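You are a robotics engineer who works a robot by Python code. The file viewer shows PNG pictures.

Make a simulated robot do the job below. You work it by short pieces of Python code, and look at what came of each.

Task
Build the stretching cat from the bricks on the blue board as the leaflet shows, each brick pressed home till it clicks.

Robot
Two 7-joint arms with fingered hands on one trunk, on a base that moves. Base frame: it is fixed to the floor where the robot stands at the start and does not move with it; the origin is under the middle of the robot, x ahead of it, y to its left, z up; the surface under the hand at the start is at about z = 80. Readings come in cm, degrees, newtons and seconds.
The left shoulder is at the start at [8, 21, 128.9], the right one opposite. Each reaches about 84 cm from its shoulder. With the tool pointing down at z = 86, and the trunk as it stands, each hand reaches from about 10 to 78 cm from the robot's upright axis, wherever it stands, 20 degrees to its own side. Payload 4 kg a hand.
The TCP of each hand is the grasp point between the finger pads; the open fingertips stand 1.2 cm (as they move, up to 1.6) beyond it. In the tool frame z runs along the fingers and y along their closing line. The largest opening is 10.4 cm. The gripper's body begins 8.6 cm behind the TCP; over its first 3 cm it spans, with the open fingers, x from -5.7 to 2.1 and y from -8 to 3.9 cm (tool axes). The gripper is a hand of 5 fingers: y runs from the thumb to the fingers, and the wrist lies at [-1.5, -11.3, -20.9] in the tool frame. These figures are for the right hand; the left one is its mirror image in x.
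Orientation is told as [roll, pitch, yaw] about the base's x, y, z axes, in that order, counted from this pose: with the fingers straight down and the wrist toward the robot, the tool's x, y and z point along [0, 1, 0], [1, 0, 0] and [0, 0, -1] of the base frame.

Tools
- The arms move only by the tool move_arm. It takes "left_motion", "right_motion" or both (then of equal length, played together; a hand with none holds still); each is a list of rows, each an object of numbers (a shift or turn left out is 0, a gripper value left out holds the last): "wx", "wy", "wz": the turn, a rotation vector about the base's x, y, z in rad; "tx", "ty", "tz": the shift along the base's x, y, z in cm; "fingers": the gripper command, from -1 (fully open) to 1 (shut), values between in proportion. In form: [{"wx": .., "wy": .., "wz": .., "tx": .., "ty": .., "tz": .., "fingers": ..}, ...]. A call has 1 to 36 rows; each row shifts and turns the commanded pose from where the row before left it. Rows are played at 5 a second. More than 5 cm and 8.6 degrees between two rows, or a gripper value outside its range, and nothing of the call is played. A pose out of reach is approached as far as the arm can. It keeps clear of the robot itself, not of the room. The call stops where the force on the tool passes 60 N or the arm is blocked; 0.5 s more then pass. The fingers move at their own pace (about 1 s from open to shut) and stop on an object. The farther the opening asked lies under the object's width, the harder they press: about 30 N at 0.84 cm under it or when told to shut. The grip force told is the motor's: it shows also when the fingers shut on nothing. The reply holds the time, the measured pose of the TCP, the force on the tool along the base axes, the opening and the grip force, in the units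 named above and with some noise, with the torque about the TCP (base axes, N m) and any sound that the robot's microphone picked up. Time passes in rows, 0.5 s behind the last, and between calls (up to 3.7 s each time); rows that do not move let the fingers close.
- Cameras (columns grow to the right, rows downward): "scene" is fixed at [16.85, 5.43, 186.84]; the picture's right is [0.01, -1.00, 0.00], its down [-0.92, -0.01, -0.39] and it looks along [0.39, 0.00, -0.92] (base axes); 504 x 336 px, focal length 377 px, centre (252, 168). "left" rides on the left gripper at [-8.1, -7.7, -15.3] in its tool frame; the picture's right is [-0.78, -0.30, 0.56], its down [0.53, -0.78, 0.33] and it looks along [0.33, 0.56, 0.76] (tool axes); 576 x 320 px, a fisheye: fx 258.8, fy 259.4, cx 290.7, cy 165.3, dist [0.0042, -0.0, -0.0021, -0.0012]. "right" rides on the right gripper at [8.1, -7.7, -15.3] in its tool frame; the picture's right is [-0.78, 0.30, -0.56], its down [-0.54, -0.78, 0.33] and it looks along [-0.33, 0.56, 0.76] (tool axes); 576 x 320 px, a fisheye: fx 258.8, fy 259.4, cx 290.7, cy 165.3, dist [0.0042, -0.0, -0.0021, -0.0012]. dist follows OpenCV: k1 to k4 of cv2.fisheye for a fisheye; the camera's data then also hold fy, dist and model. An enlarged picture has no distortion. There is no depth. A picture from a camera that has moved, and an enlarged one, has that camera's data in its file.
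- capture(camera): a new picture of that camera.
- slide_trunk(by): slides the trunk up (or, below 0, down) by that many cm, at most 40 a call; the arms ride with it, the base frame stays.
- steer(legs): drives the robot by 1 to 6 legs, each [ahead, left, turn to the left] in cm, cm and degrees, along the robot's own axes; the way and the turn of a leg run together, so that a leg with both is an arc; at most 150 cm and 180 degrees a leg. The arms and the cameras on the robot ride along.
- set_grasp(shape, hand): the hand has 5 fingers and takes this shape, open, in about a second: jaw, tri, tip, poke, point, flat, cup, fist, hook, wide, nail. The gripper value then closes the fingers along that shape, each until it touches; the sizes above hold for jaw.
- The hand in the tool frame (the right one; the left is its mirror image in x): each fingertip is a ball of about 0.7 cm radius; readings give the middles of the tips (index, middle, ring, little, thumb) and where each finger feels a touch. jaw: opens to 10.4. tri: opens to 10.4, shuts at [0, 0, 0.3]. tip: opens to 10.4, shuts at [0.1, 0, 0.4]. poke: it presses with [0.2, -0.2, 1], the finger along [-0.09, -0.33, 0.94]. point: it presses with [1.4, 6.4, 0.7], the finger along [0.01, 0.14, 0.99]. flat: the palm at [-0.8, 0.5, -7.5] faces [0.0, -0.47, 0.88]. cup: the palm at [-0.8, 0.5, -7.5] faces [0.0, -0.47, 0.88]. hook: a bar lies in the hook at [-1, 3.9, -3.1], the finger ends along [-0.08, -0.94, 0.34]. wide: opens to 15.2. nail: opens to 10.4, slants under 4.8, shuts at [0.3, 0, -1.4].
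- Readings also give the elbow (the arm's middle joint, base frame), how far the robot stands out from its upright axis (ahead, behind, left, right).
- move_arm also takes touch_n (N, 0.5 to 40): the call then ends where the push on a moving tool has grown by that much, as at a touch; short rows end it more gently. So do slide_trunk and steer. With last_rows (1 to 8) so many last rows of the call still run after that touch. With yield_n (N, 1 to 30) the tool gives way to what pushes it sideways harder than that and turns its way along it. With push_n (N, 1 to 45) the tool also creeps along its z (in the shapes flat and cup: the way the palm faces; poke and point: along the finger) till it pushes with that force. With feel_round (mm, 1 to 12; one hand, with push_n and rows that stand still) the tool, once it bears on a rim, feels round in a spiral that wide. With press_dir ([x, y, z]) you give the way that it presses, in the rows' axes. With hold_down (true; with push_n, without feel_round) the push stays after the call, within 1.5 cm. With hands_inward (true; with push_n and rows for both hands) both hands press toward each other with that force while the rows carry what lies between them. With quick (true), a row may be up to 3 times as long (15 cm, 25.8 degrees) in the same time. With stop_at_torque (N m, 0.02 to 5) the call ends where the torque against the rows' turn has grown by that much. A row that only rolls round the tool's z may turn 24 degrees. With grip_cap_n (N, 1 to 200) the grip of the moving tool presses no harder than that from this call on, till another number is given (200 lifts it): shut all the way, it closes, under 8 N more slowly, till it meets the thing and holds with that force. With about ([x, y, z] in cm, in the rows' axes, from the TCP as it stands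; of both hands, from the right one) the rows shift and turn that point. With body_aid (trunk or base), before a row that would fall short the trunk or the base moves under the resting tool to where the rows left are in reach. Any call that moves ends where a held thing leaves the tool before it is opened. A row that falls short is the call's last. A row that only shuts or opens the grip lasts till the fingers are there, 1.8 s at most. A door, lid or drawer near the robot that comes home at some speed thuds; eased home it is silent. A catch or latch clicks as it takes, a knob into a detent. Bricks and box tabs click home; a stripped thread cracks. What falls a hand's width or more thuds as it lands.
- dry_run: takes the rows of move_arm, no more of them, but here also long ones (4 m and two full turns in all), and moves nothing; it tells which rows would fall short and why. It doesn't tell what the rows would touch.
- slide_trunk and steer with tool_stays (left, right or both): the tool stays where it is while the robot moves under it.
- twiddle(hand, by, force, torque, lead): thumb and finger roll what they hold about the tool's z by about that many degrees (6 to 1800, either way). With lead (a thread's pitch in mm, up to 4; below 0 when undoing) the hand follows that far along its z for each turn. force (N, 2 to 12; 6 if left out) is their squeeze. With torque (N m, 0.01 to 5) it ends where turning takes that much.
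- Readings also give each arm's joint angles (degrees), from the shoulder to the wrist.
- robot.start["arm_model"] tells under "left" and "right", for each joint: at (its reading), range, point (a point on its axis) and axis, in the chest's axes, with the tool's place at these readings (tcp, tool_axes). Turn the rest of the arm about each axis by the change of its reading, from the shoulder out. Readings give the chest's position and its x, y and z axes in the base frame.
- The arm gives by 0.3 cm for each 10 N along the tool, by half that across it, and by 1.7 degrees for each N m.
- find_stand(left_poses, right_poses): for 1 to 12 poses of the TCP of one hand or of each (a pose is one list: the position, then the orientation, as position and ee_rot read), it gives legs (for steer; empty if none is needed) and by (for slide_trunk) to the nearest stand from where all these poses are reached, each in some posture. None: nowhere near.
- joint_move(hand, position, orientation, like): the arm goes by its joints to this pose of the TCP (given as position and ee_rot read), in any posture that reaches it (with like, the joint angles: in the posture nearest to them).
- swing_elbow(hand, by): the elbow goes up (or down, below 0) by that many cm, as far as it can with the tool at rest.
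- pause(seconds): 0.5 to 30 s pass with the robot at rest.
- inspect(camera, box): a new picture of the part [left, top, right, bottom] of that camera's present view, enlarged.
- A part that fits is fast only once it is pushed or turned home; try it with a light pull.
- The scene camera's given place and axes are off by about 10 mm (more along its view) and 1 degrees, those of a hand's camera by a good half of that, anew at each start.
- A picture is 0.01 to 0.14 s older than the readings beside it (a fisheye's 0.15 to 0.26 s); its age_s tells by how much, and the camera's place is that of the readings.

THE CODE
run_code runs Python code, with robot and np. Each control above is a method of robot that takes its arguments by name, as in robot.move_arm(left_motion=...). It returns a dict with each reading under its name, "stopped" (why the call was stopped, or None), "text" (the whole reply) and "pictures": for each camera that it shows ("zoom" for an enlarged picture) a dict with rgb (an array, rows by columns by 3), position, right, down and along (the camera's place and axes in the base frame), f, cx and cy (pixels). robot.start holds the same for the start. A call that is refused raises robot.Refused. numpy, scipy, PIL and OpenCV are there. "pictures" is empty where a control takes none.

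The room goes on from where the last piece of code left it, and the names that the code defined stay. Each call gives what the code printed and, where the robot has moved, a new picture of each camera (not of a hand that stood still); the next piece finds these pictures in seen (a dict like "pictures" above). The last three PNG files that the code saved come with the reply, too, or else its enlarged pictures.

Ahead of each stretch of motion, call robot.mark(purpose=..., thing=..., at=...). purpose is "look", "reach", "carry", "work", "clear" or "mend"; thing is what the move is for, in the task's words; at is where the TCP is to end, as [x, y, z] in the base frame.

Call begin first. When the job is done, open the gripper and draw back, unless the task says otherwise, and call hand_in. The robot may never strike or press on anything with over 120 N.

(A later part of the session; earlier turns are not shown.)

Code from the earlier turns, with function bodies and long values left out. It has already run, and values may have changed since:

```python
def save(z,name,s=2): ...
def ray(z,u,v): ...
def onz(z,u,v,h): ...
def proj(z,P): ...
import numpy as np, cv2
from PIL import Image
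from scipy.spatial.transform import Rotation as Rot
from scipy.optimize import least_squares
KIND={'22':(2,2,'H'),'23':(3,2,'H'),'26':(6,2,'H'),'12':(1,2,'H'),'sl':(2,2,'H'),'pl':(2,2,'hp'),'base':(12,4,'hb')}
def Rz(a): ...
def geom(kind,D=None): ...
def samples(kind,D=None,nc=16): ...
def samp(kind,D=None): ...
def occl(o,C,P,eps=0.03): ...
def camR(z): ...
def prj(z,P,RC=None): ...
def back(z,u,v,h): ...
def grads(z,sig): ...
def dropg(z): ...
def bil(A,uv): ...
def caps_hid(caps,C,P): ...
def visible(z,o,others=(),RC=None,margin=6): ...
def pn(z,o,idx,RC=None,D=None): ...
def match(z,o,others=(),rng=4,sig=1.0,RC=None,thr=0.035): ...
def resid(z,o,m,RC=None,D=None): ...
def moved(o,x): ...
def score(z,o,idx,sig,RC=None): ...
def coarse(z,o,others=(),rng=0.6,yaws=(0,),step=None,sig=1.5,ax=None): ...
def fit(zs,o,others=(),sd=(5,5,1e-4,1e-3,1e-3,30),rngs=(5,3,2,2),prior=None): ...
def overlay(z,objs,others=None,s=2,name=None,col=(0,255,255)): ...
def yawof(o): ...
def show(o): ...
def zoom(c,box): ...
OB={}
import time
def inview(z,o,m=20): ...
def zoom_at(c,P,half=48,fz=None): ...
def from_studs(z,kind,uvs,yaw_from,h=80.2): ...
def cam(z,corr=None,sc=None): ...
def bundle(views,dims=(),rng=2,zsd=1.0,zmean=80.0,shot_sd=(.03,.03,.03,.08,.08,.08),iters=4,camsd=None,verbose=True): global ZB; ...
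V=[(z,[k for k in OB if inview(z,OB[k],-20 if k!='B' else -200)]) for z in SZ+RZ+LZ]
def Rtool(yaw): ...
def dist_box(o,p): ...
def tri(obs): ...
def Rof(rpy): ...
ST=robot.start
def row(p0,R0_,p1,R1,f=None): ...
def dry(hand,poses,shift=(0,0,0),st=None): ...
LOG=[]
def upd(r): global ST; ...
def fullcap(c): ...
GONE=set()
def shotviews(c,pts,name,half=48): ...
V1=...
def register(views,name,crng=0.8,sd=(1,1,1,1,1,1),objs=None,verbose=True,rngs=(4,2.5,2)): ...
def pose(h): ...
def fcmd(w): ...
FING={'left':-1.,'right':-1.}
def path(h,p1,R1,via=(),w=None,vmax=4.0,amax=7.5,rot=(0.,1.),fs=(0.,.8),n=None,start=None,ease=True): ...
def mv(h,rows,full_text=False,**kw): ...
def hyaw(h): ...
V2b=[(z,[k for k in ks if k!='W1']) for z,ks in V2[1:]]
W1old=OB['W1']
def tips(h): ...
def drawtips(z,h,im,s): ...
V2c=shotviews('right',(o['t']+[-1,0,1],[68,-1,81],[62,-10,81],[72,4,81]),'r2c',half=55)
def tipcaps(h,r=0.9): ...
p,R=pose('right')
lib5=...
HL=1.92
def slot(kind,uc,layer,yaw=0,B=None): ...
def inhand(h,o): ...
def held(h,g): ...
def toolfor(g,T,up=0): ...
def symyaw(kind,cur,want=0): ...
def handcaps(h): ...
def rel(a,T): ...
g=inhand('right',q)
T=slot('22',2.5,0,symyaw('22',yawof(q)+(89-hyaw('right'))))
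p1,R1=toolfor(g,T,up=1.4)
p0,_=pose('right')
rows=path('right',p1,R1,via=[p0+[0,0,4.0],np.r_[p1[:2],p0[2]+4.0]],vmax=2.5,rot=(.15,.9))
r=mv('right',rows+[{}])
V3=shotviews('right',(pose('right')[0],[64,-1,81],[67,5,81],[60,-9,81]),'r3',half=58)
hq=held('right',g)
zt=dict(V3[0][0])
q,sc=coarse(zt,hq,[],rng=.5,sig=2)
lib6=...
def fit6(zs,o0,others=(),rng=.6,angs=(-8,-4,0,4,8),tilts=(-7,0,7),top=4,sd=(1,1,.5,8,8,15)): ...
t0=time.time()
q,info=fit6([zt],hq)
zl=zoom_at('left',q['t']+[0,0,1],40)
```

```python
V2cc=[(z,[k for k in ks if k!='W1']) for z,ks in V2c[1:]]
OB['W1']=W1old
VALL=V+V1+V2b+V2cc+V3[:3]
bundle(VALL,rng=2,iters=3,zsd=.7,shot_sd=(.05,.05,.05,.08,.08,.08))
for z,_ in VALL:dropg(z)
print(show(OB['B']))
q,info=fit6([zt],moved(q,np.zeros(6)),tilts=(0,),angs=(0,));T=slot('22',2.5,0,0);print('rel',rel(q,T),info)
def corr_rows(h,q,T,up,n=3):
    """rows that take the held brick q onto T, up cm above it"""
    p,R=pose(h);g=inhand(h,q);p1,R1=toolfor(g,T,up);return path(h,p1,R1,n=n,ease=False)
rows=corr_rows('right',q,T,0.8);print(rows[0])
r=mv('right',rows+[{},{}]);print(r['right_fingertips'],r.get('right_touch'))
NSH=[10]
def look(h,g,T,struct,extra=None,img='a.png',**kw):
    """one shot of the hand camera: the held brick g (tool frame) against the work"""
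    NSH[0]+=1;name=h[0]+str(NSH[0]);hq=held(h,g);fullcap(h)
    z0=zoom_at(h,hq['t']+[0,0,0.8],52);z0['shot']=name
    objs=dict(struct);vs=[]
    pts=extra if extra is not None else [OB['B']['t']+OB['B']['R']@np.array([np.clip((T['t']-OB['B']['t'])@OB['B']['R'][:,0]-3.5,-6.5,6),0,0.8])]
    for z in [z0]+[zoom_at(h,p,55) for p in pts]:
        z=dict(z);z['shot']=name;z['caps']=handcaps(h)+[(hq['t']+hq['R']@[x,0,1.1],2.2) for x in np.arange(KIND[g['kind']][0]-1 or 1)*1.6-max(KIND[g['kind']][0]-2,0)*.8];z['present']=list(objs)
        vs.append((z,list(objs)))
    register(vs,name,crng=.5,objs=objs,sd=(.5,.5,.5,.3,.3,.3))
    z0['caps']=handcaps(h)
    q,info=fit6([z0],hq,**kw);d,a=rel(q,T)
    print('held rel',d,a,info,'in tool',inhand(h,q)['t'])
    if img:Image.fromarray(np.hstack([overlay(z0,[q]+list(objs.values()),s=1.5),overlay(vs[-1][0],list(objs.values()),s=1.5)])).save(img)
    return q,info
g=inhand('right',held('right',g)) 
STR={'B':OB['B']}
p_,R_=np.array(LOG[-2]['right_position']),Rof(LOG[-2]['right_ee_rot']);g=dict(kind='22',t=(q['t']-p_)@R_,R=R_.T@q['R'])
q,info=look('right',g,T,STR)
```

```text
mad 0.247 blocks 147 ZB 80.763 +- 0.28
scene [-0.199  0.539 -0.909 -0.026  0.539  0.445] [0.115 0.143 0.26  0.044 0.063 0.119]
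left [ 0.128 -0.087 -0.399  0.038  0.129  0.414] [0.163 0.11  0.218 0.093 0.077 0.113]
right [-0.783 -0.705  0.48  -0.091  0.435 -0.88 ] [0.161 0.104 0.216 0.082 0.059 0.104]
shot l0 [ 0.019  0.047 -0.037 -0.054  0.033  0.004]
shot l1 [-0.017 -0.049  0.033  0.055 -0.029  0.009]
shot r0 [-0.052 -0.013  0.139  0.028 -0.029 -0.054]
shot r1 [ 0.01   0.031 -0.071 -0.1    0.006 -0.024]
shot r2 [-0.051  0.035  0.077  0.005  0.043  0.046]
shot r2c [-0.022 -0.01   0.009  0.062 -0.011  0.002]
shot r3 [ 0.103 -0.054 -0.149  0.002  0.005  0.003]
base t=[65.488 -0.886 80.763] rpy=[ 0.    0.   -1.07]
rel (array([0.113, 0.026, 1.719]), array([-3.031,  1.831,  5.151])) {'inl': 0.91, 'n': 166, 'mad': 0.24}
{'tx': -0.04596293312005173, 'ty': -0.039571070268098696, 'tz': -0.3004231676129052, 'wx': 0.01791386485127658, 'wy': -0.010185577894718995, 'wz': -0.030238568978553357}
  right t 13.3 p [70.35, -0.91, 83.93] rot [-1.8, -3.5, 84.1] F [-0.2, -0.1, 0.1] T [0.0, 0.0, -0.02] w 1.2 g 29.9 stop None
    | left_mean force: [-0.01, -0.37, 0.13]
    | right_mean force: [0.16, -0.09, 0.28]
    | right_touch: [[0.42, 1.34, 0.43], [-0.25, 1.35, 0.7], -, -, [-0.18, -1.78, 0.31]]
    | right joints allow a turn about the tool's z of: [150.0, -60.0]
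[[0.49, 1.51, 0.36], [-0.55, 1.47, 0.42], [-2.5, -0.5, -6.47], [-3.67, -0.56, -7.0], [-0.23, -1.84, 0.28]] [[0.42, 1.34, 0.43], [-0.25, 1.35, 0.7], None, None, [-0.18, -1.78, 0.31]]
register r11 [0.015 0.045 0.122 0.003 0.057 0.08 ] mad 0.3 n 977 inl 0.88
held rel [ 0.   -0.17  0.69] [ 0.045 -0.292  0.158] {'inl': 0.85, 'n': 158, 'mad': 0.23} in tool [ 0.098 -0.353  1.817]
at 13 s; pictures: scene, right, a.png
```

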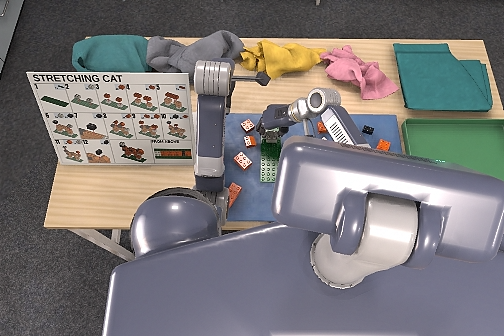

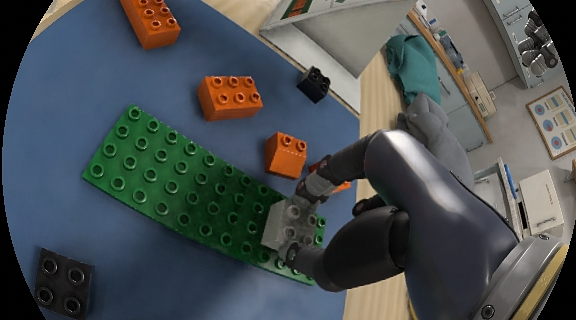

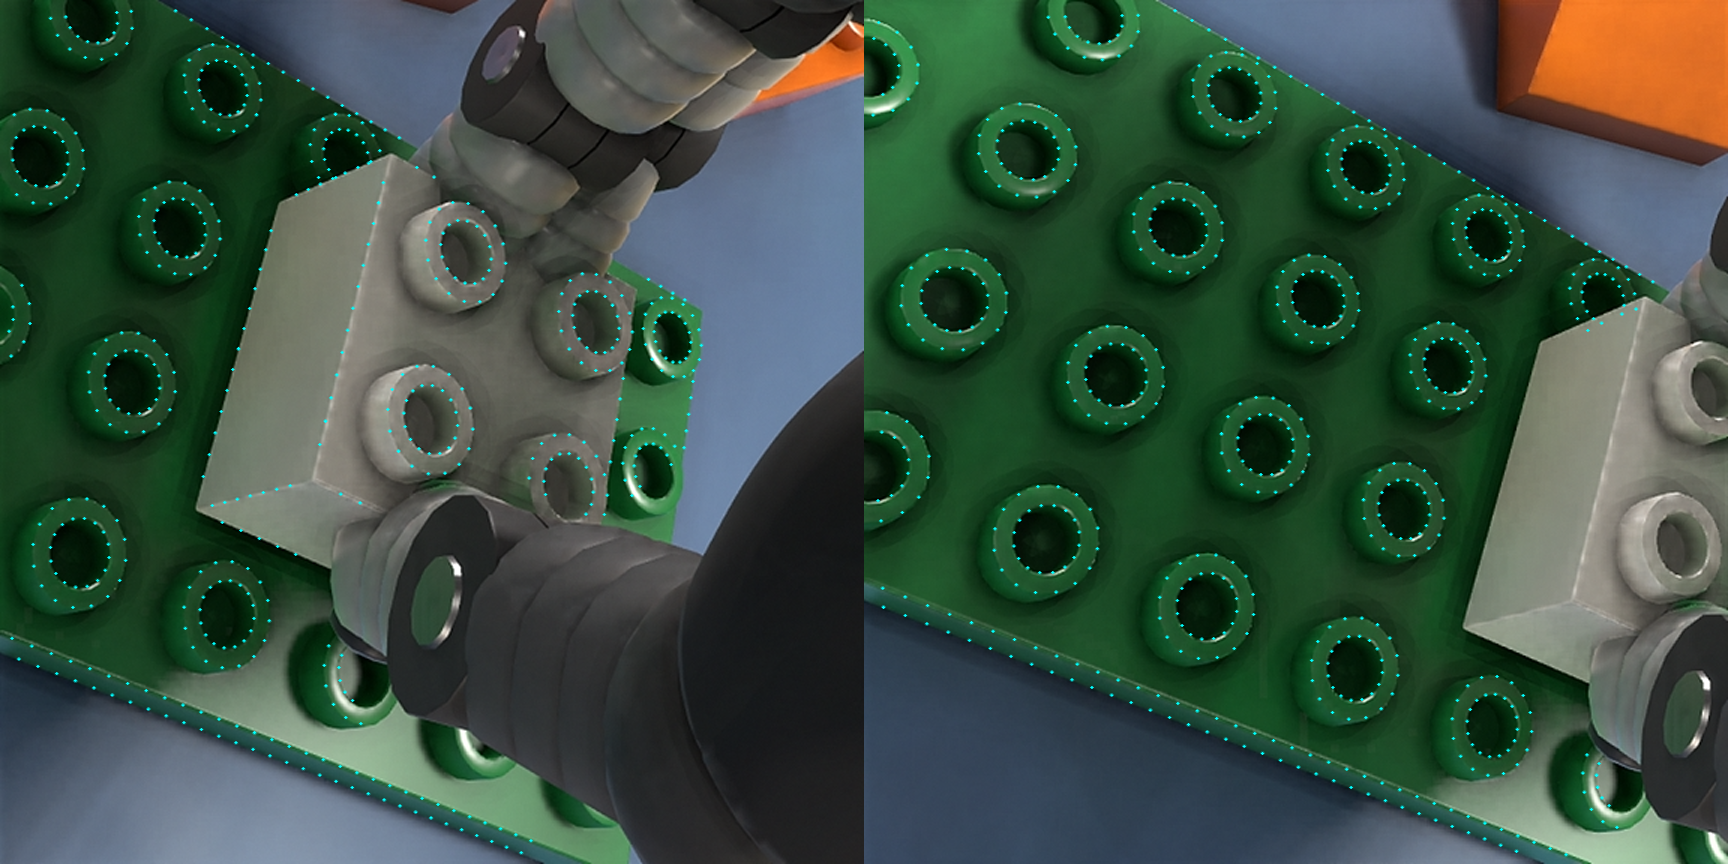

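```python
robot.mark(purpose='work',thing='white 2x2 brick',at=[70.35,-0.75,83.2])
rows=[{'ty':0.17,'tz':-0.05},{'tz':-0.05}]+[{'tz':-0.15}]*8
r=mv('right',rows,touch_n=15);print(r['right_fingertips'],r.get('right_touch'))
g=inhand('right',q) if False else dict(kind='22',t=np.array([0.098,-0.353,1.817]),R=Rof(LOG[-2]['right_ee_rot']).T@q['R'])
q,info=look('right',g,T,STR)
```

```text
right t 15.8 p [70.37, -0.57, 83.1] rot [-2.0, -3.6, 84.2] F [2.5, 1.3, 12.1] T [0.12, -0.05, 0.08] w 1.09 g 29.9 stop None
    | right joints allow a turn about the tool's z of: [150.0, -50.0]
[[0.09, 1.54, 0.5], [-1.1, 0.69, 0.17], [-2.52, -0.38, -6.52], [-3.72, -0.53, -7.1], [1.37, -1.52, 0.23]] None
register r12 [ 0.007  0.048  0.061 -0.091 -0.014 -0.007] mad 0.31 n 879 inl 0.86
held rel [ 0.066 -0.379 -0.048] [-1.468 -5.534  6.502] {'inl': 0.46, 'n': 36, 'mad': 0.42} in tool [ 0.003 -0.892  1.693]
at 16 s; pictures: scene, right, a.png
```

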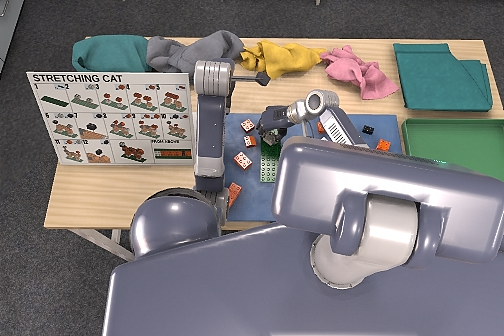

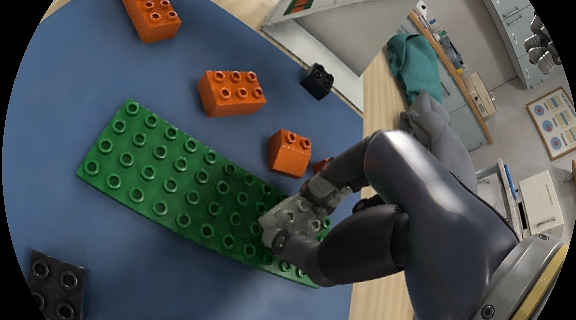

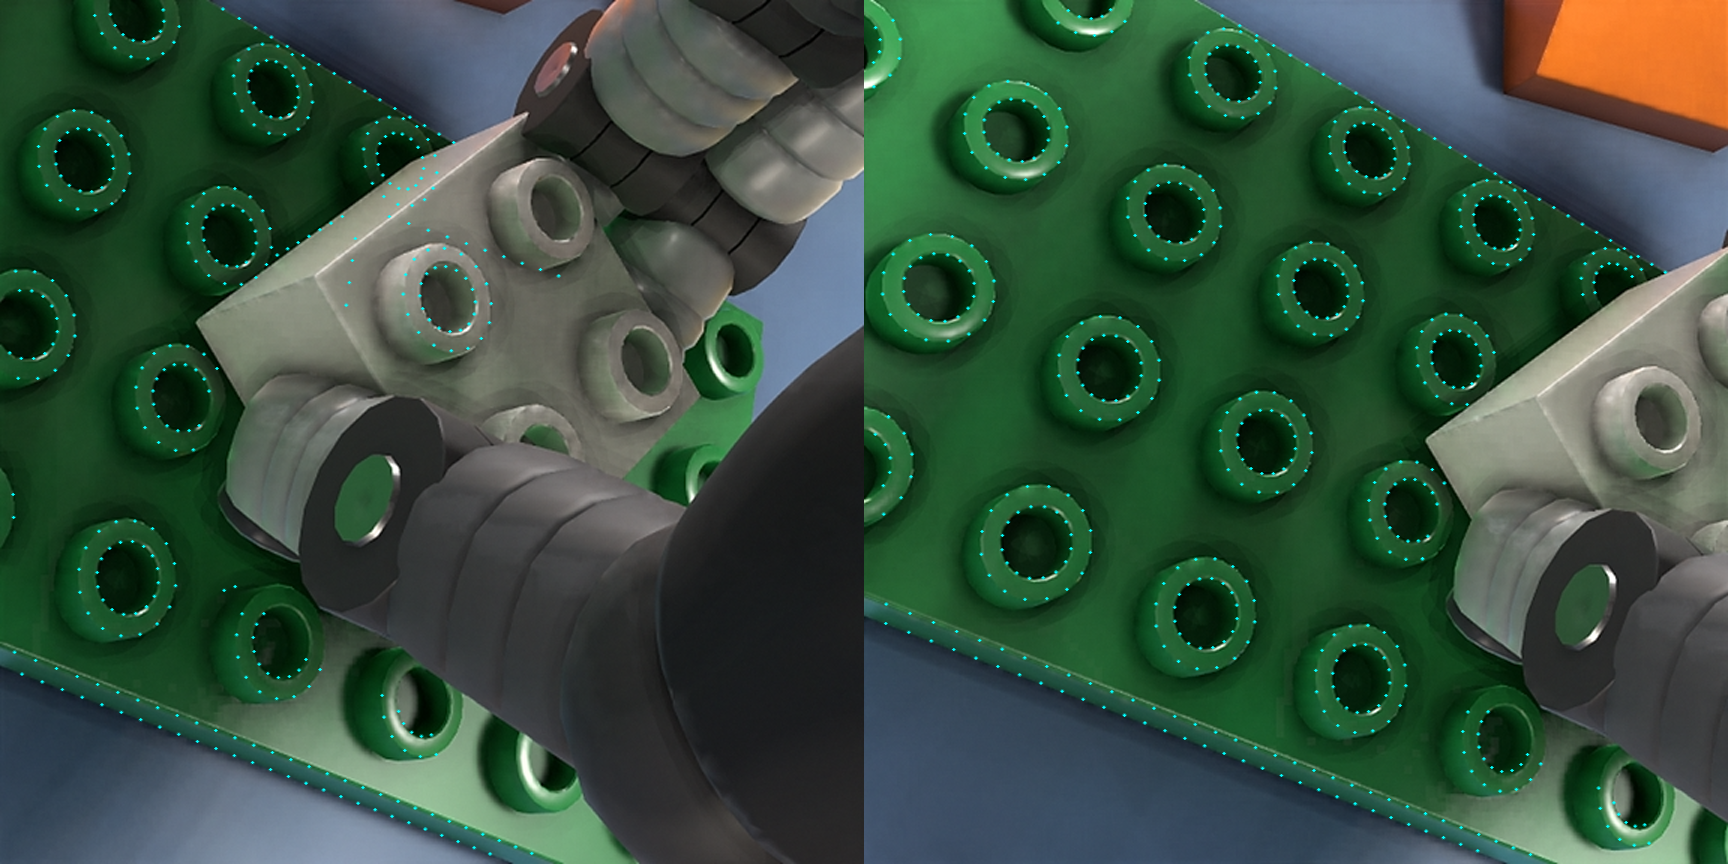

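```python
zt=zoom_at('right',T['t']+[0,0,1.2],52);zt['shot']='r12';zt['caps']=[(P,1.0) for P in tips('right')[[0,1,4]]]
best=None
for y0 in (-45,-30,-15):
    o0=dict(kind='22',t=T['t']+[0,0,0.4],R=Rz(y0))
    q,info=fit6([zt],o0,rng=1.0);print(show(q),info)
    if best is None or info['inl']>best[1]['inl']:best=(q,info)
q=best[0];print(rel(q,T));p,R=pose('right');print((tips('right')[[0,1,4]]-q['t'])@q['R'])
Image.fromarray(overlay(zt,[q,OB['B']],s=2)).save('a.png')
print(LOG[-1]['text'])
```

```text
22 t=[69.954 -0.748 81.872] rpy=[ -0.07  -0.09 -36.54] {'inl': 0.65, 'n': 148, 'mad': 0.26}
22 t=[69.95  -0.75  81.873] rpy=[ -0.1   -0.04 -36.53] {'inl': 0.65, 'n': 146, 'mad': 0.25}
22 t=[69.964 -0.101 82.418] rpy=[ -5.33   0.32 -18.1 ] {'inl': 0.22, 'n': 58, 'mad': 0.58}
(array([-0.338,  0.221,  0.468]), array([ -0.074,  -0.086, -35.472]))
[[-0.634  1.701  0.826]
 [ 0.824  1.553  1.141]
 [-0.173 -1.595  0.854]]
t: 15.8
left_position: [72.59, 11.49, 104.37]
left_ee_rot: [0.0, 0.1, 0.1]
left_contact_force: [-0.2, 0.9, -0.4]
left_wrist_torque: [0.01, 0.03, 0.0]
left_gripper_width: 10.38
left_grip_force: 0.0
left_shape: jaw
left_fingertips: [[-0.64, 5.82, 0.27], [1.13, 5.99, 0.37], [2.81, 6.03, -0.03], [4.27, 5.72, -1.95], [-0.06, -5.9, 0.24]]
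left_joint angles: [-3.9, 31.3, -1.5, 105.1, -2.5, -99.5, 4.2]
left_elbow: [41.93, 15.22, 102.32]
right_position: [70.37, -0.57, 83.1]
right_ee_rot: [-2.0, -3.6, 84.2]
right_contact_force: [2.5, 1.3, 12.1]
right_wrist_torque: [0.12, -0.05, 0.08]
right_gripper_width: 1.09
right_grip_force: 29.9
right_shape: tri
right_fingertips: [[0.09, 1.54, 0.5], [-1.1, 0.69, 0.17], [-2.52, -0.38, -6.52], [-3.72, -0.53, -7.1], [1.37, -1.52, 0.23]]
right_joint angles: [-1.7, 32.6, -28.0, 58.2, 51.0, -67.0, -68.0]
right_elbow: [42.9, -26.48, 102.72]
right joints allow a turn about the tool's z of: [150.0, -50.0]
trunk travel left (down, up): [-66.4, 17.6]
robot x, y, heading: [19.96, -4.93, 0.0]
stands out: [60.2, 27.0, 27.9, 28.3]
chest position: [20.27, -4.96, 128.91]
chest axes: [[1.0, -0.0001, -0.0022], [0.0001, 1.0, -0.0003], [0.0022, 0.0003, 1.0]]
at 16 s; pictures: a.png
```

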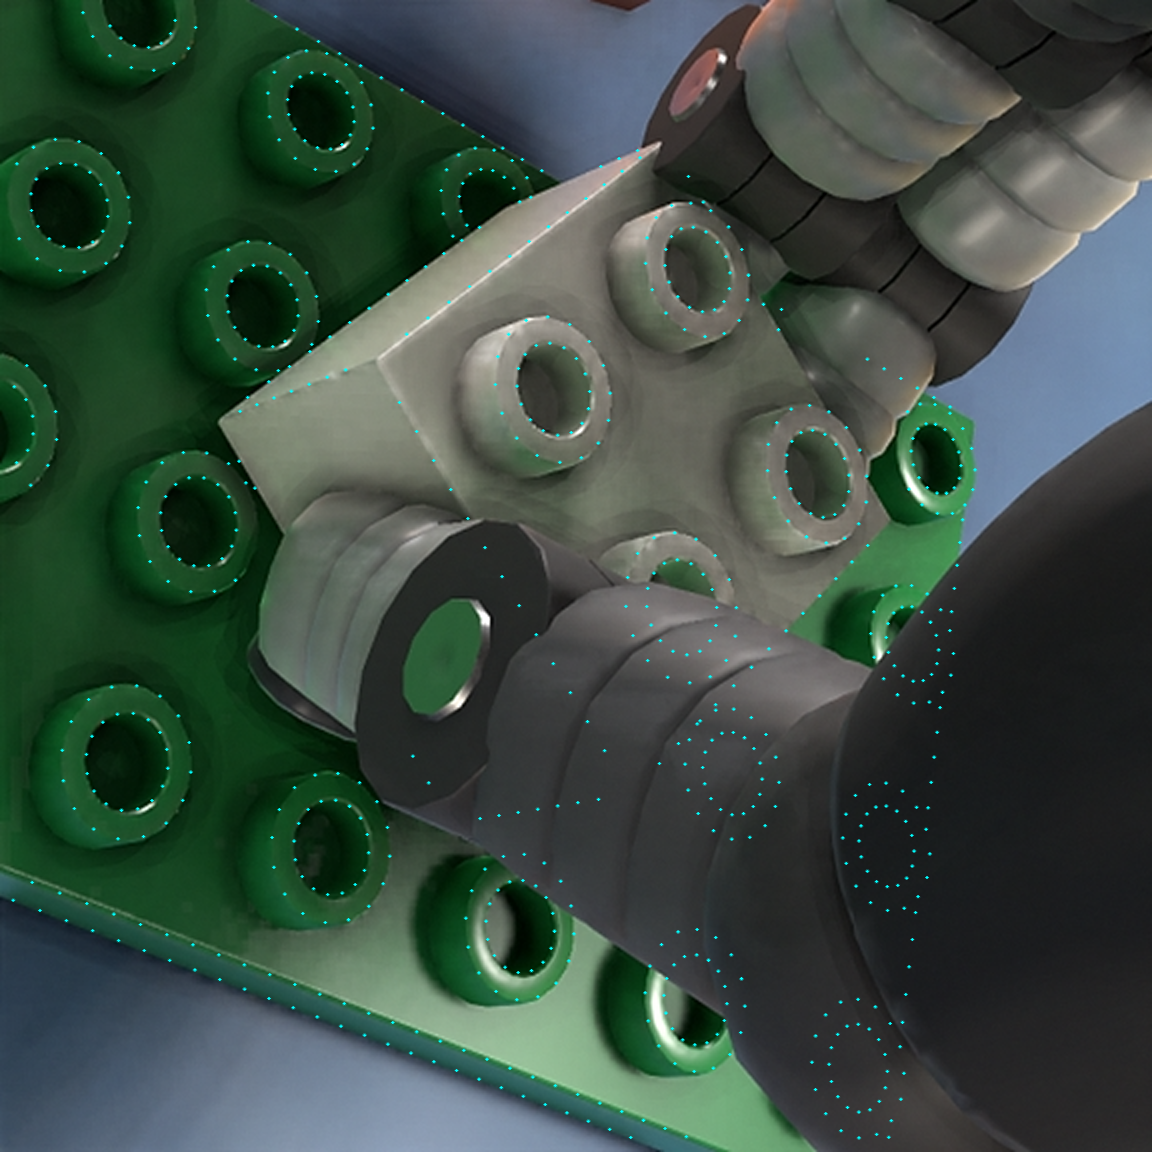

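```python
robot.mark(purpose='mend',thing='white 2x2 brick',at=[69.95,-0.75,83.6])
r=mv('right',[{'tz':0.15},{'tz':0.15},{},{}],grip_cap_n=8);print(r['right_fingertips'])
r=mv('right',[{'fingers':fcmd(5.4)}]);print(r['right_fingertips'])
def findbrick(h,o0,struct=None,rng=1.0,yaws=(-8,-4,0,4,8),half=52,img='a.png',sd=(5,5,1e-4,1e-3,1e-3,30)):
    fullcap(h);z=zoom_at(h,o0['t']+[0,0,1],half if o0['kind']!='26' else 75);z['caps']=handcaps(h)
    q,sc=coarse(z,o0,[],rng=rng,yaws=yaws,sig=3.0);q,info=fit([z],q,[],rngs=(8,5,3,2,2),sd=sd)
    print('found',show(q),round(sc,2),info)
    if img:overlay(z,[q],s=1.5,name=img)
    return q,info,z
q,info,z=findbrick('right',q,yaws=np.arange(-10,40,4),sd=(5,5,.3,3,3,30))
```

```text
right t 16.8 p [70.35, -0.48, 83.15] rot [-1.9, -3.7, 84.2] F [-0.4, 2.2, 8.7] T [0.13, -0.04, -0.02] w 1.07 g 8.2 stop None
    | left_mean force: [0.36, 0.22, 0.09]
    | right_mean force: [0.6, 2.08, 6.55]
    | right joints allow a turn about the tool's z of: [150.0, -50.0]
[[1.05, 1.38, 0.45], [-0.96, 1.32, 0.49], [-2.45, -0.41, -6.56], [-3.85, -0.49, -7.03], [0.23, -2.1, 0.39]]
  right t 19.2 p [70.37, -0.4, 83.39] rot [-1.8, -3.8, 84.2] F [-0.3, -0.3, 0.6] T [0.01, 0.0, 0.0] w 5.37 g 0.0 stop None
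    | left_mean force: [0.04, -0.04, 0.04]
    | right_mean force: [0.17, 0.43, 1.72]
    | right joints allow a turn about the tool's z of: [140.0, -50.0]
[[0.81, 3.41, 0.38], [-0.78, 3.44, 0.37], [-2.5, -0.68, -5.67], [-3.59, -0.81, -6.23], [0.05, -3.52, 0.33]]
found 22 t=[70.264 -0.685 81.884] rpy=[-0.01 -0.09 -5.89] 0.51 {'inl': 0.84, 'n': 201, 'mad': 0.33}
at 19 s; pictures: scene, right, a.png
```

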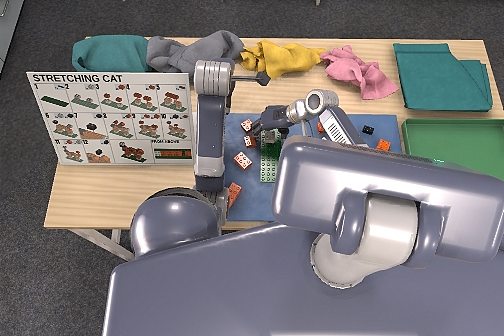

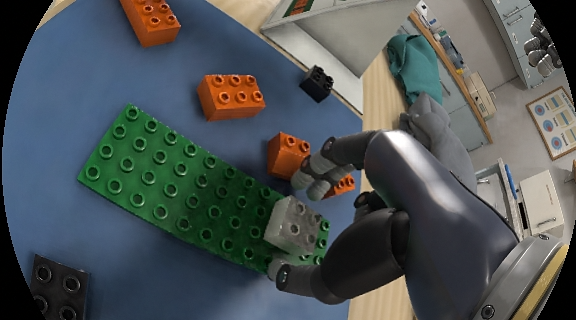

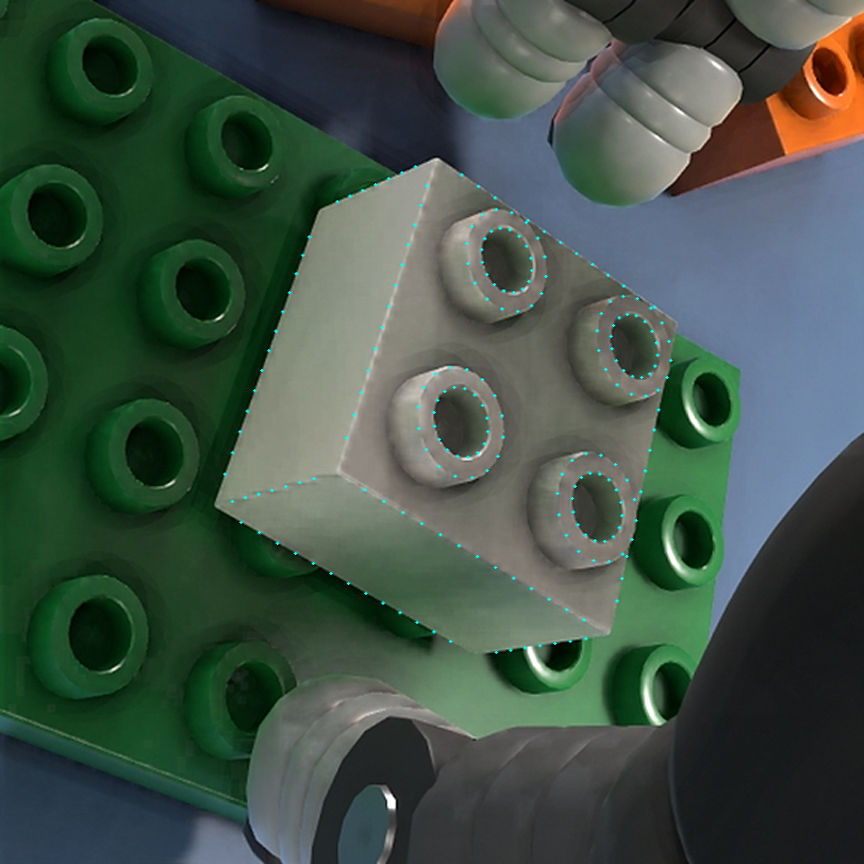

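```python
tgt=np.r_[q['t'][:2],q['t'][2]+1.6]
r=mv('right',path('right',tgt,Rtool(yawof(q)+90),n=2,ease=False))
r=mv('right',[{'fingers':1.0}],grip_cap_n=10);print(r['right_fingertips'])
r=mv('right',[{'tz':0.2},{'tz':0.2},{},{}]);print(r['right_fingertips'])
g=dict(kind='22',t=np.array([0.1,-0.2,1.8]),R=Rtool(90).T@Rz(0))
q,info=look('right',g,T,STR)
```

```text
right t 20.1 p [70.25, -0.93, 82.96] rot [0.2, 0.3, 84.0] F [0.0, 0.7, 0.4] T [-0.01, -0.02, -0.03] w 5.38 g 0.1 stop None
    | right joints allow a turn about the tool's z of: [140.0, -50.0]
  right t 21.6 p [70.17, -0.8, 83.31] rot [0.1, 0.1, 84.1] F [-1.0, -1.1, 9.6] T [0.12, 0.1, -0.06] w 2.33 g 3.2 stop None
    | left_mean force: [-0.36, -0.05, 0.11]
    | right_mean force: [-0.24, 0.34, 2.34]
    | right joints allow a turn about the tool's z of: [140.0, -50.0]
[[0.85, 1.65, 0.51], [-0.87, 2.61, 0.39], [-2.49, -0.69, -5.54], [-3.64, -0.84, -6.14], [0.02, -2.06, 0.34]]
  right t 22.9 p [70.23, -0.93, 83.48] rot [0.2, 0.2, 84.2] F [-1.4, 0.8, 4.4] T [0.24, 0.03, 0.0] w 2.07 g 10.2 stop None
    | left_mean force: [0.01, 0.05, -0.41]
    | right_mean force: [-0.83, 0.83, 2.54]
    | right joints allow a turn about the tool's z of: [140.0, -50.0]
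[[0.85, 1.65, 0.51], [-0.81, 2.17, 0.27], [-2.51, -0.64, -6.41], [-3.75, -0.67, -7.03], [-0.18, -1.88, 0.29]]
register r13 [ 0.142  0.001  0.198  0.431 -0.379 -0.85 ] mad 0.28 n 912 inl 0.86
held rel [0.084 0.411 0.488] [-1.854 -2.11   8.684] {'inl': 0.77, 'n': 159, 'mad': 0.25} in tool [-0.117  0.383  1.587]
at 23 s; pictures: scene, right, a.png
```

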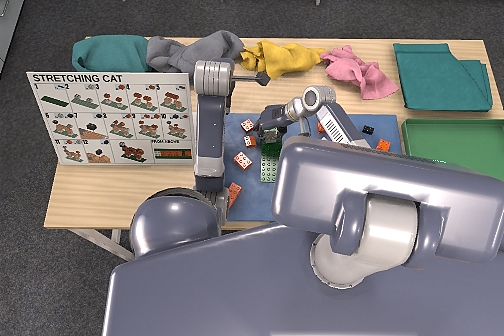

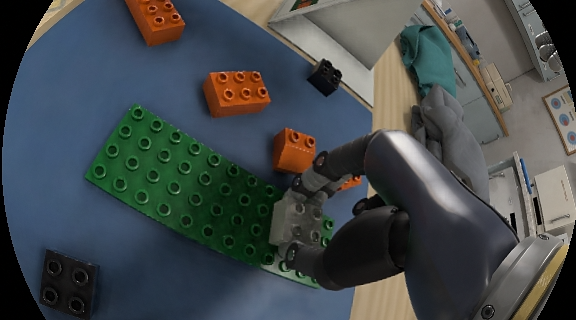

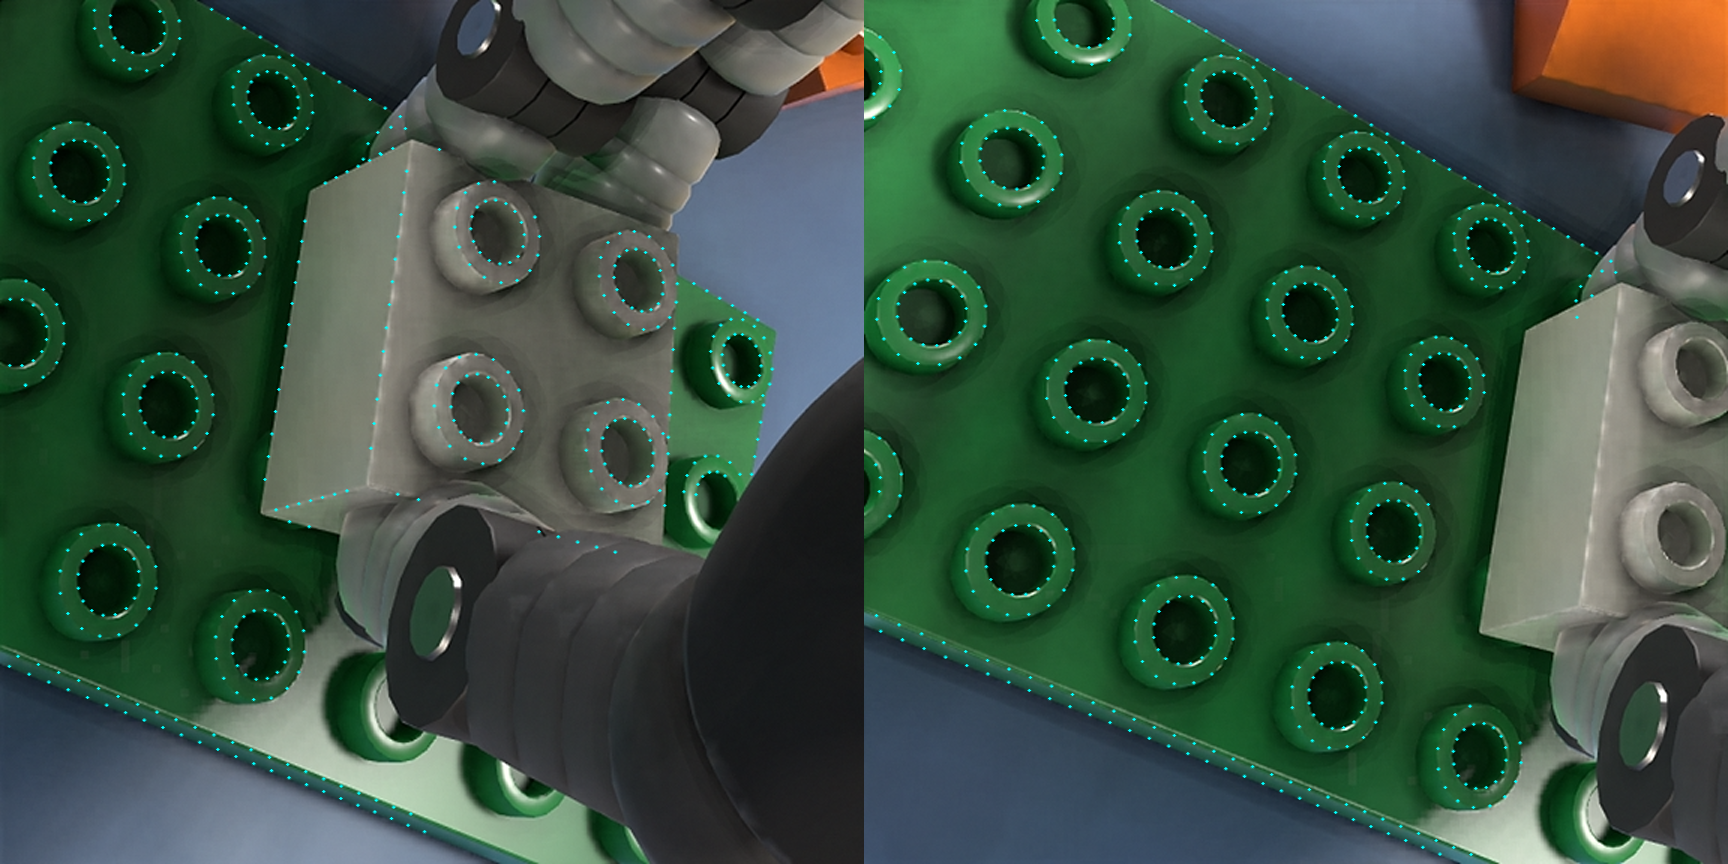

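```python
lib7=r'''
def mv(h,rows,full_text=False,**kw):
    r=upd(robot.move_arm(**{h+'_motion':rows},**kw));after(h,rows,r,kw,full_text);return r
def after(h,rows,r,kw,full_text=False):
    p,R=CMD[h]
    for x in rows:
        if 'fingers' in x:FING[h]=x['fingers']
        p=p+[x.get('tx',0),x.get('ty',0),x.get('tz',0)];R=Rot.from_rotvec([x.get('wx',0),x.get('wy',0),x.get('wz',0)]).as_matrix()@R
    LOG[-1]['rows']=(h,rows,kw);LOG[-1]['cmd']=p
    e=np.array(r[h+'_position'])-p;er=np.degrees(Rot.from_matrix(pose(h)[1]@R.T).as_rotvec())
    if r['stopped'] or kw.get('push_n') or kw.get('yield_n'):
        p=np.array(r[h+'_position'])-np.array(r[h+'_contact_force'])*[.015,.015,.03]
    CMD[h]=(p,R)
    if full_text:print(r['text'])
    print(' ',h,'t',r['t'],'p',r[h+'_position'],'err',e.round(2),er.round(1),'rot',r[h+'_ee_rot'],'F',r[h+'_contact_force'],'T',r[h+'_wrist_torque'],'w',r[h+'_gripper_width'],'g',r[h+'_grip_force'],'stop',r['stopped'])
    T=r[h+'_fingertips'];print('     tips',T[0],T[1],T[4])
    if not full_text:
        for l in r['text'].split('\n'):
            key=l.split(':')[0]
            if key not in robot.start and 'joints allow' not in key and not key.startswith({'left':'right','right':'left'}[h]+'_'): print('    |',l)
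def cpath(h,p1,R1,**kw): return path(h,p1,R1,start=CMD[h],**kw)
def corr_rows(h,q,T,up,n=3):
    g=inhand(h,q);p1,R1=toolfor(g,T,up);return cpath(h,p1,R1,n=n,ease=False)
'''
open('lib7.py','w').write(lib7);exec(lib7)
CMD={'right':(np.array([70.22,-0.95,83.38]),Rof([0.1,0.1,84.15])),'left':pose('left')}
g=inhand('right',q)
r=mv('right',[{'tz':0.25},{'tz':0.25},{},{}])
# the plate in the still left camera and in the scene camera
fullcap('left');ZL=[zoom_at('left',p,45) for p in ([61,-1,81],[63,8,81],[60,-12,81])]
for z in ZL:z['shot']='l2';z['caps']=[(pose('right')[0]+[1,-3,8],7)]
register([(z,[k for k in ('T1','K3','W4','L','PL') if inview(z,OB[k])]) for z in ZL],'l2',crng=.5)
b_,info=fit(ZL[:1],OB['B'],[],rngs=(5,3,2));print('plate now',show(b_),info,'was',show(OB['B']))
q,info=look('right',g,T,STR)
```

```text
right t 23.8 p [70.13, -0.7, 83.88] err [-0.09  0.25  0.  ] [-0.2  0.1 -0.2] rot [0.2, 0.3, 84.0] F [0.9, -0.3, 0.1] T [0.0, 0.0, 0.02] w 1.96 g 10.2 stop None
     tips [0.85, 1.65, 0.51] [-0.87, 2.12, 0.3] [-0.25, -1.71, 0.21]
    | right_mean force: [0.06, -0.45, 0.1]
    | right_touch: [[0.97, 1.52, 0.48], [-1.1, 1.85, 0.69], -, -, [-0.06, -1.5, 0.28]]
register l2 [-0.084 -0.032  0.16  -0.18   0.201 -0.029] mad 0.29 n 1760 inl 0.88
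plate now base t=[65.446 -1.077 80.763] rpy=[-0.    0.   -2.01] {'inl': 0.98, 'n': 957, 'mad': 0.24} was base t=[65.488 -0.886 80.763] rpy=[ 0.    0.   -1.07]
register r14 [ 0.24  -0.083  0.571  0.13  -0.194 -0.16 ] mad 0.79 n 558 inl 0.38
held rel [0.32  0.431 0.689] [-3.388 -2.554  7.076] {'inl': 0.83, 'n': 151, 'mad': 0.27} in tool [-0.472  0.209  1.785]
at 24 s; pictures: scene, right, a.png
```

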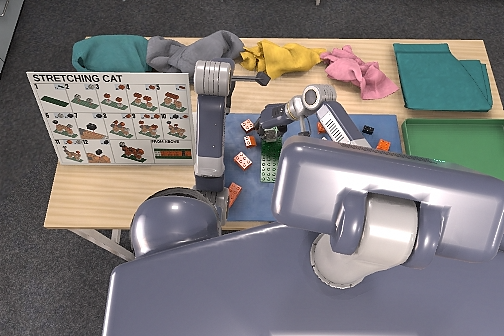

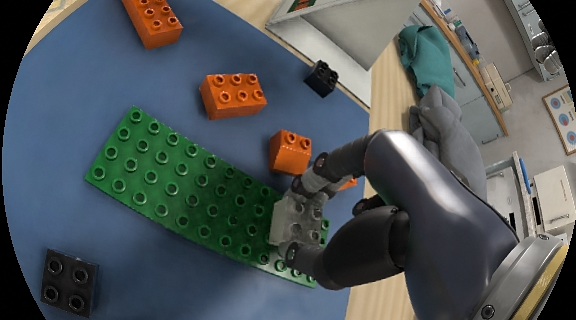

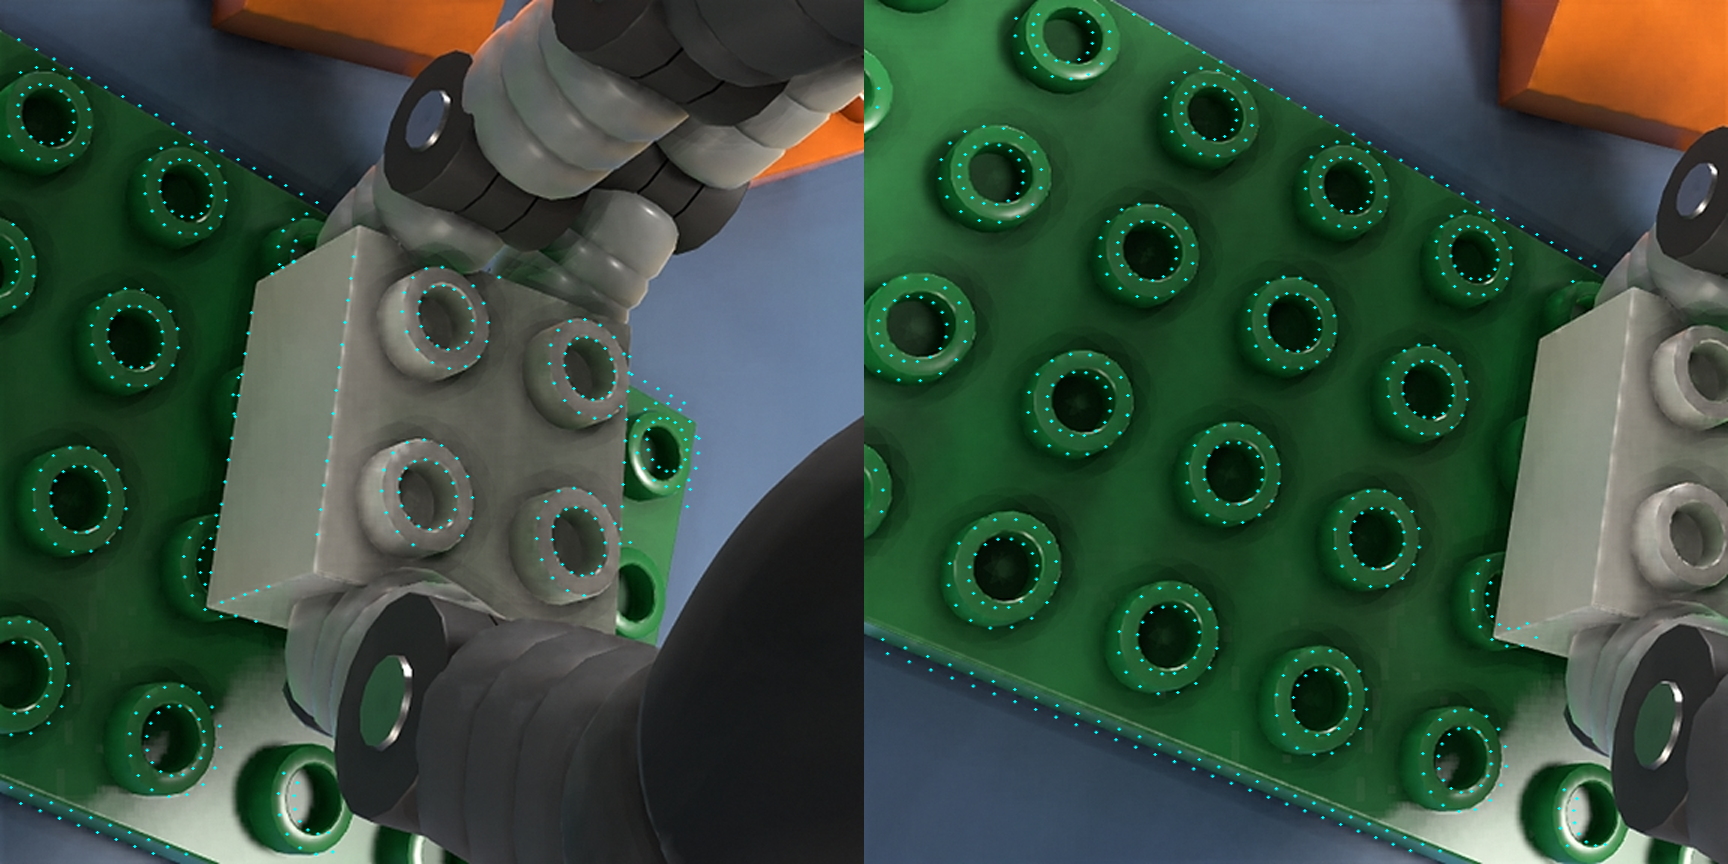

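```python
lib8=r'''
BUILT={}   # name -> (kind, uc, layer, yaw)
def struct(B=None):
    B=B or OB['B'];S_={'B':B}
    for k,a in BUILT.items():S_[k]=slot(*a,B=B)
    return S_
def fit_struct(zs,crng=.5,yaws=(-2,-1,0,1,2),rngs=(6,4,2.5),skip=()):
    """x, y, yaw of the plate with all that is built on it"""
    B=OB['B']
    if crng:
        S_=struct(B);best=(-9,B)
        for z in zs[-1:]:
            q,sc=coarse(z,B,list(S_.values()),rng=crng,yaws=yaws,sig=2.5)
            if sc>best[0]:best=(sc,q)
        B=best[1]
    for rg in rngs:
        S_=struct(B);M=[(z,k,match(z,S_[k],list(S_.values()),rg),cam(z)) for z in zs for k in S_ if k not in skip];M=[m for m in M if m[2] and len(m[2]['idx'])>.3*m[2]['nvis']]
        c=max(.5,rg/4)
        def mk(x):return dict(kind='base',t=B['t']+[x[0],x[1],0],R=Rz(x[2])@B['R'])
        def f(x):
            S2=struct(mk(x));r=np.concatenate([resid(z,S2[k],m,RC) for z,k,m,RC in M]);return np.r_[np.sign(r)*c*np.sqrt(np.log1p((r/c)**2))/1.5,x/[1,1,3]]
        B=mk(least_squares(f,np.zeros(3),method='lm',x_scale=[.1,.1,1]).x)
    return B
def look(h,g,job,extra=None,img='a.png',crng=.5,**kw):
    """one shot of the hand camera: the held brick g (tool frame) against the work"""
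    NSH[0]+=1;name=h[0]+str(NSH[0]);hq=held(h,g);fullcap(h);T=slot(*job)
    z0=zoom_at(h,hq['t']+[0,0,0.8],52 if g['kind']!='26' else 80);z0['shot']=name
    vs=[];B0=OB['B']
    pts=extra if extra is not None else [B0['t']+B0['R']@np.array([np.clip((T['t']-B0['t'])@B0['R'][:,0]-2.5,-6,6),-0.5,0.8])]
    n=KIND[g['kind']][0]
    for z in [z0]+[zoom_at(h,p,60) for p in pts]:
        z=dict(z);z['shot']=name;z['caps']=handcaps(h)+[(hq['t']+hq['R']@[x,0,1.1],2.3) for x in np.arange(n-1 or 1)*1.6-max(n-2,0)*.8];z['present']=['B']+list(BUILT)
        vs.append((z,z['present']))
    OB['B']=fit_struct([v[0] for v in vs],crng=crng);objs=struct()
    register(vs,name,crng=0,objs=objs,sd=(.2,.2,.2,.15,.15,.15),rngs=(5,3,2,2),verbose=True)
    T=slot(*job)
    # the hand, and what it holds, as this shot shows it
    Rc,Cc=cam(z0);Rn,Cn=cam(z0,sc=np.zeros(6));dR=Rc@Rn.T
    hq2=dict(hq,t=Cc+dR@(hq['t']-Cn),R=dR@hq['R'])
    z0['caps']=handcaps(h)
    q,info=fit6([z0],hq2,**kw);Tq=dict(T,R=T['R']@Rz(symyaw(g['kind'],yawof(q)-yawof(T))));d,a=rel(q,Tq)
    # back into the frame of the readings
    qn=dict(q,t=Cn+dR.T@(q['t']-Cc),R=dR.T@q['R']);Tn=dict(Tq,t=Cn+dR.T@(Tq['t']-Cc),R=dR.T@Tq['R']);g=inhand(h,qn)
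    print('plate',OB['B']['t'][:2],round(yawof(OB['B']),2),'| HELD rel',d,a,info,'in tool',g['t'])
    if img:Image.fromarray(np.hstack([overlay(z0,[q]+list(objs.values()),s=1.5),overlay(vs[-1][0],list(objs.values()),s=1.5)])).save(img)
    return dict(g=g,q=qn,T=Tn,d=d,a=a,info=info)
'''
open('lib8.py','w').write(lib8);exec(lib8)
OB['B']=b_;job=('22',2.5,0,0)
t0=time.time();m=look('right',g,job);print(time.time()-t0)
```

```text
register r15 [-0.011 -0.006  0.076 -0.07  -0.008  0.002] mad 0.3 n 917 inl 0.84
plate [65.285 -1.183] -2.03 | HELD rel [0.227 0.388 0.916] [-3.394 -2.668  7.728] {'inl': 0.85, 'n': 161, 'mad': 0.26} in tool [-0.204 -0.265  1.495]
8.405965089797974
at 24 s; pictures: a.png
```

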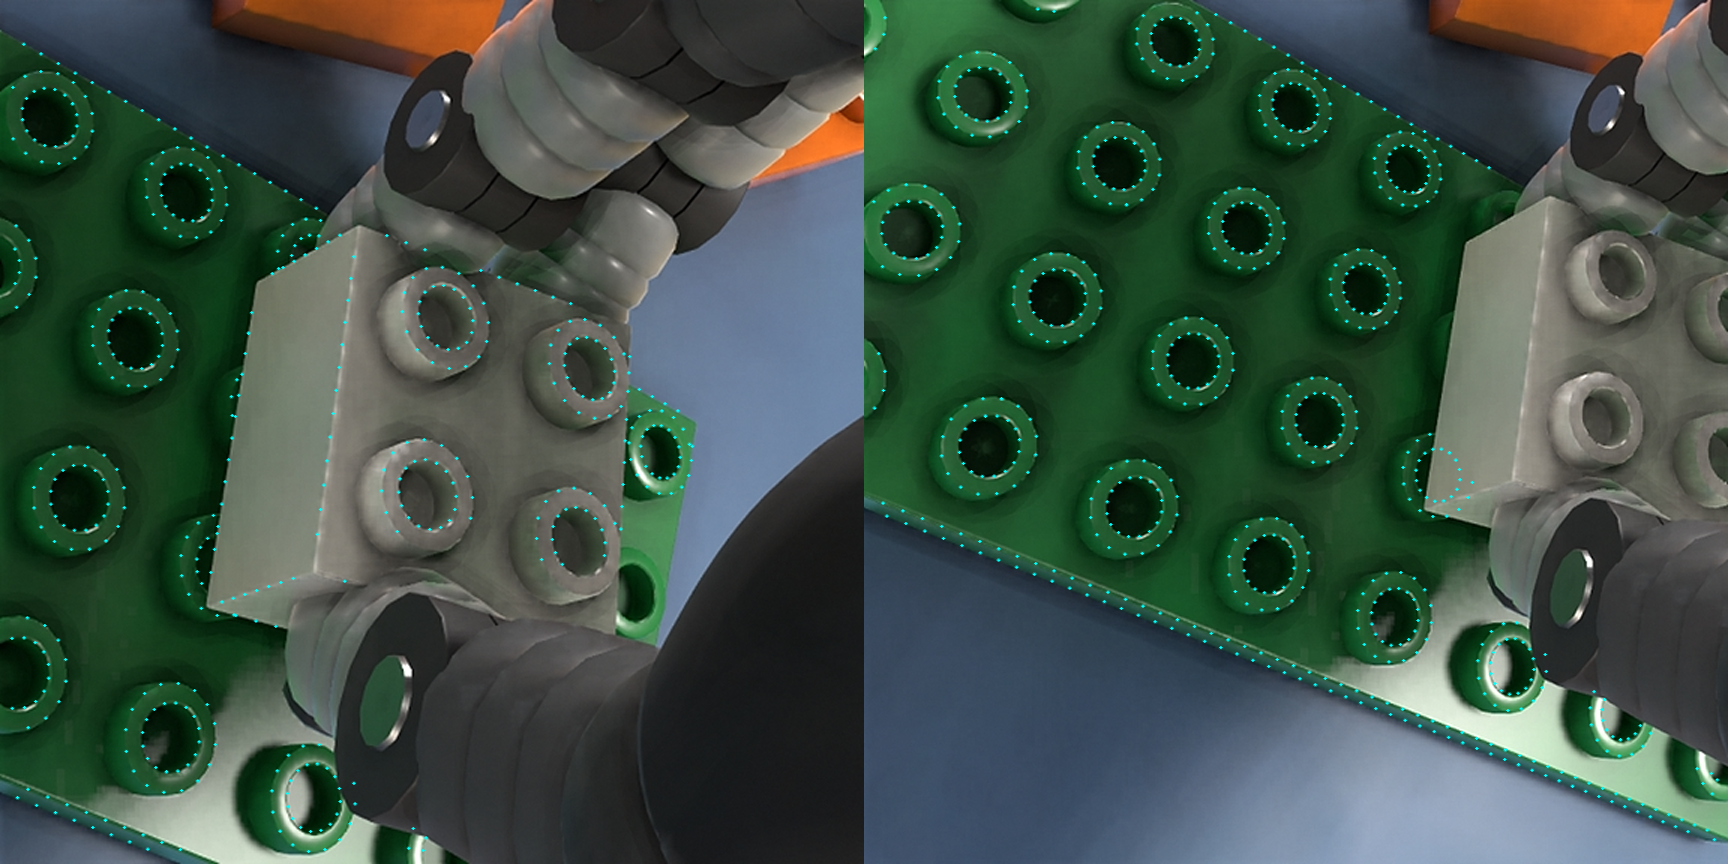

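```python
def align(h,m,up,n=3,still=2):
    p1,R1=toolfor(m['g'],m['T'],up);return cpath(h,p1,R1,n=n,ease=False)+[{}]*still
robot.mark(purpose='work',thing='white 2x2 brick',at=toolfor(m['g'],m['T'])[0].tolist())
r=mv('right',align('right',m,0.7))
m=look('right',m['g'],job,crng=.3,tilts=(0,),angs=(-3,0,3))
```

```text
right t 25.2 p [69.97, -1.25, 83.6] err [-0.03 -0.1  -0.08] [-0.3  0.2  0. ] rot [3.6, -2.1, 76.3] F [-0.6, 0.7, -0.6] T [0.03, 0.01, 0.0] w 1.96 g 9.9 stop None
     tips [0.85, 1.65, 0.51] [-0.87, 2.12, 0.3] [-0.25, -1.71, 0.21]
    | right_mean force: [-0.14, 0.06, -0.33]
    | right_touch: [[0.88, 1.39, 0.49], [-1.11, 1.89, 0.67], -, -, [-0.12, -1.5, 0.35]]
register r16 [ 0.022 -0.021 -0.086 -0.013 -0.019  0.03 ] mad 0.29 n 947 inl 0.89
plate [65.425 -1.233] -2.13 | HELD rel [-0.106  0.08   0.709] [-0.345  0.02   0.053] {'inl': 0.8, 'n': 166, 'mad': 0.28} in tool [-0.284 -0.064  1.551]
at 25 s; pictures: scene, right, a.png
```

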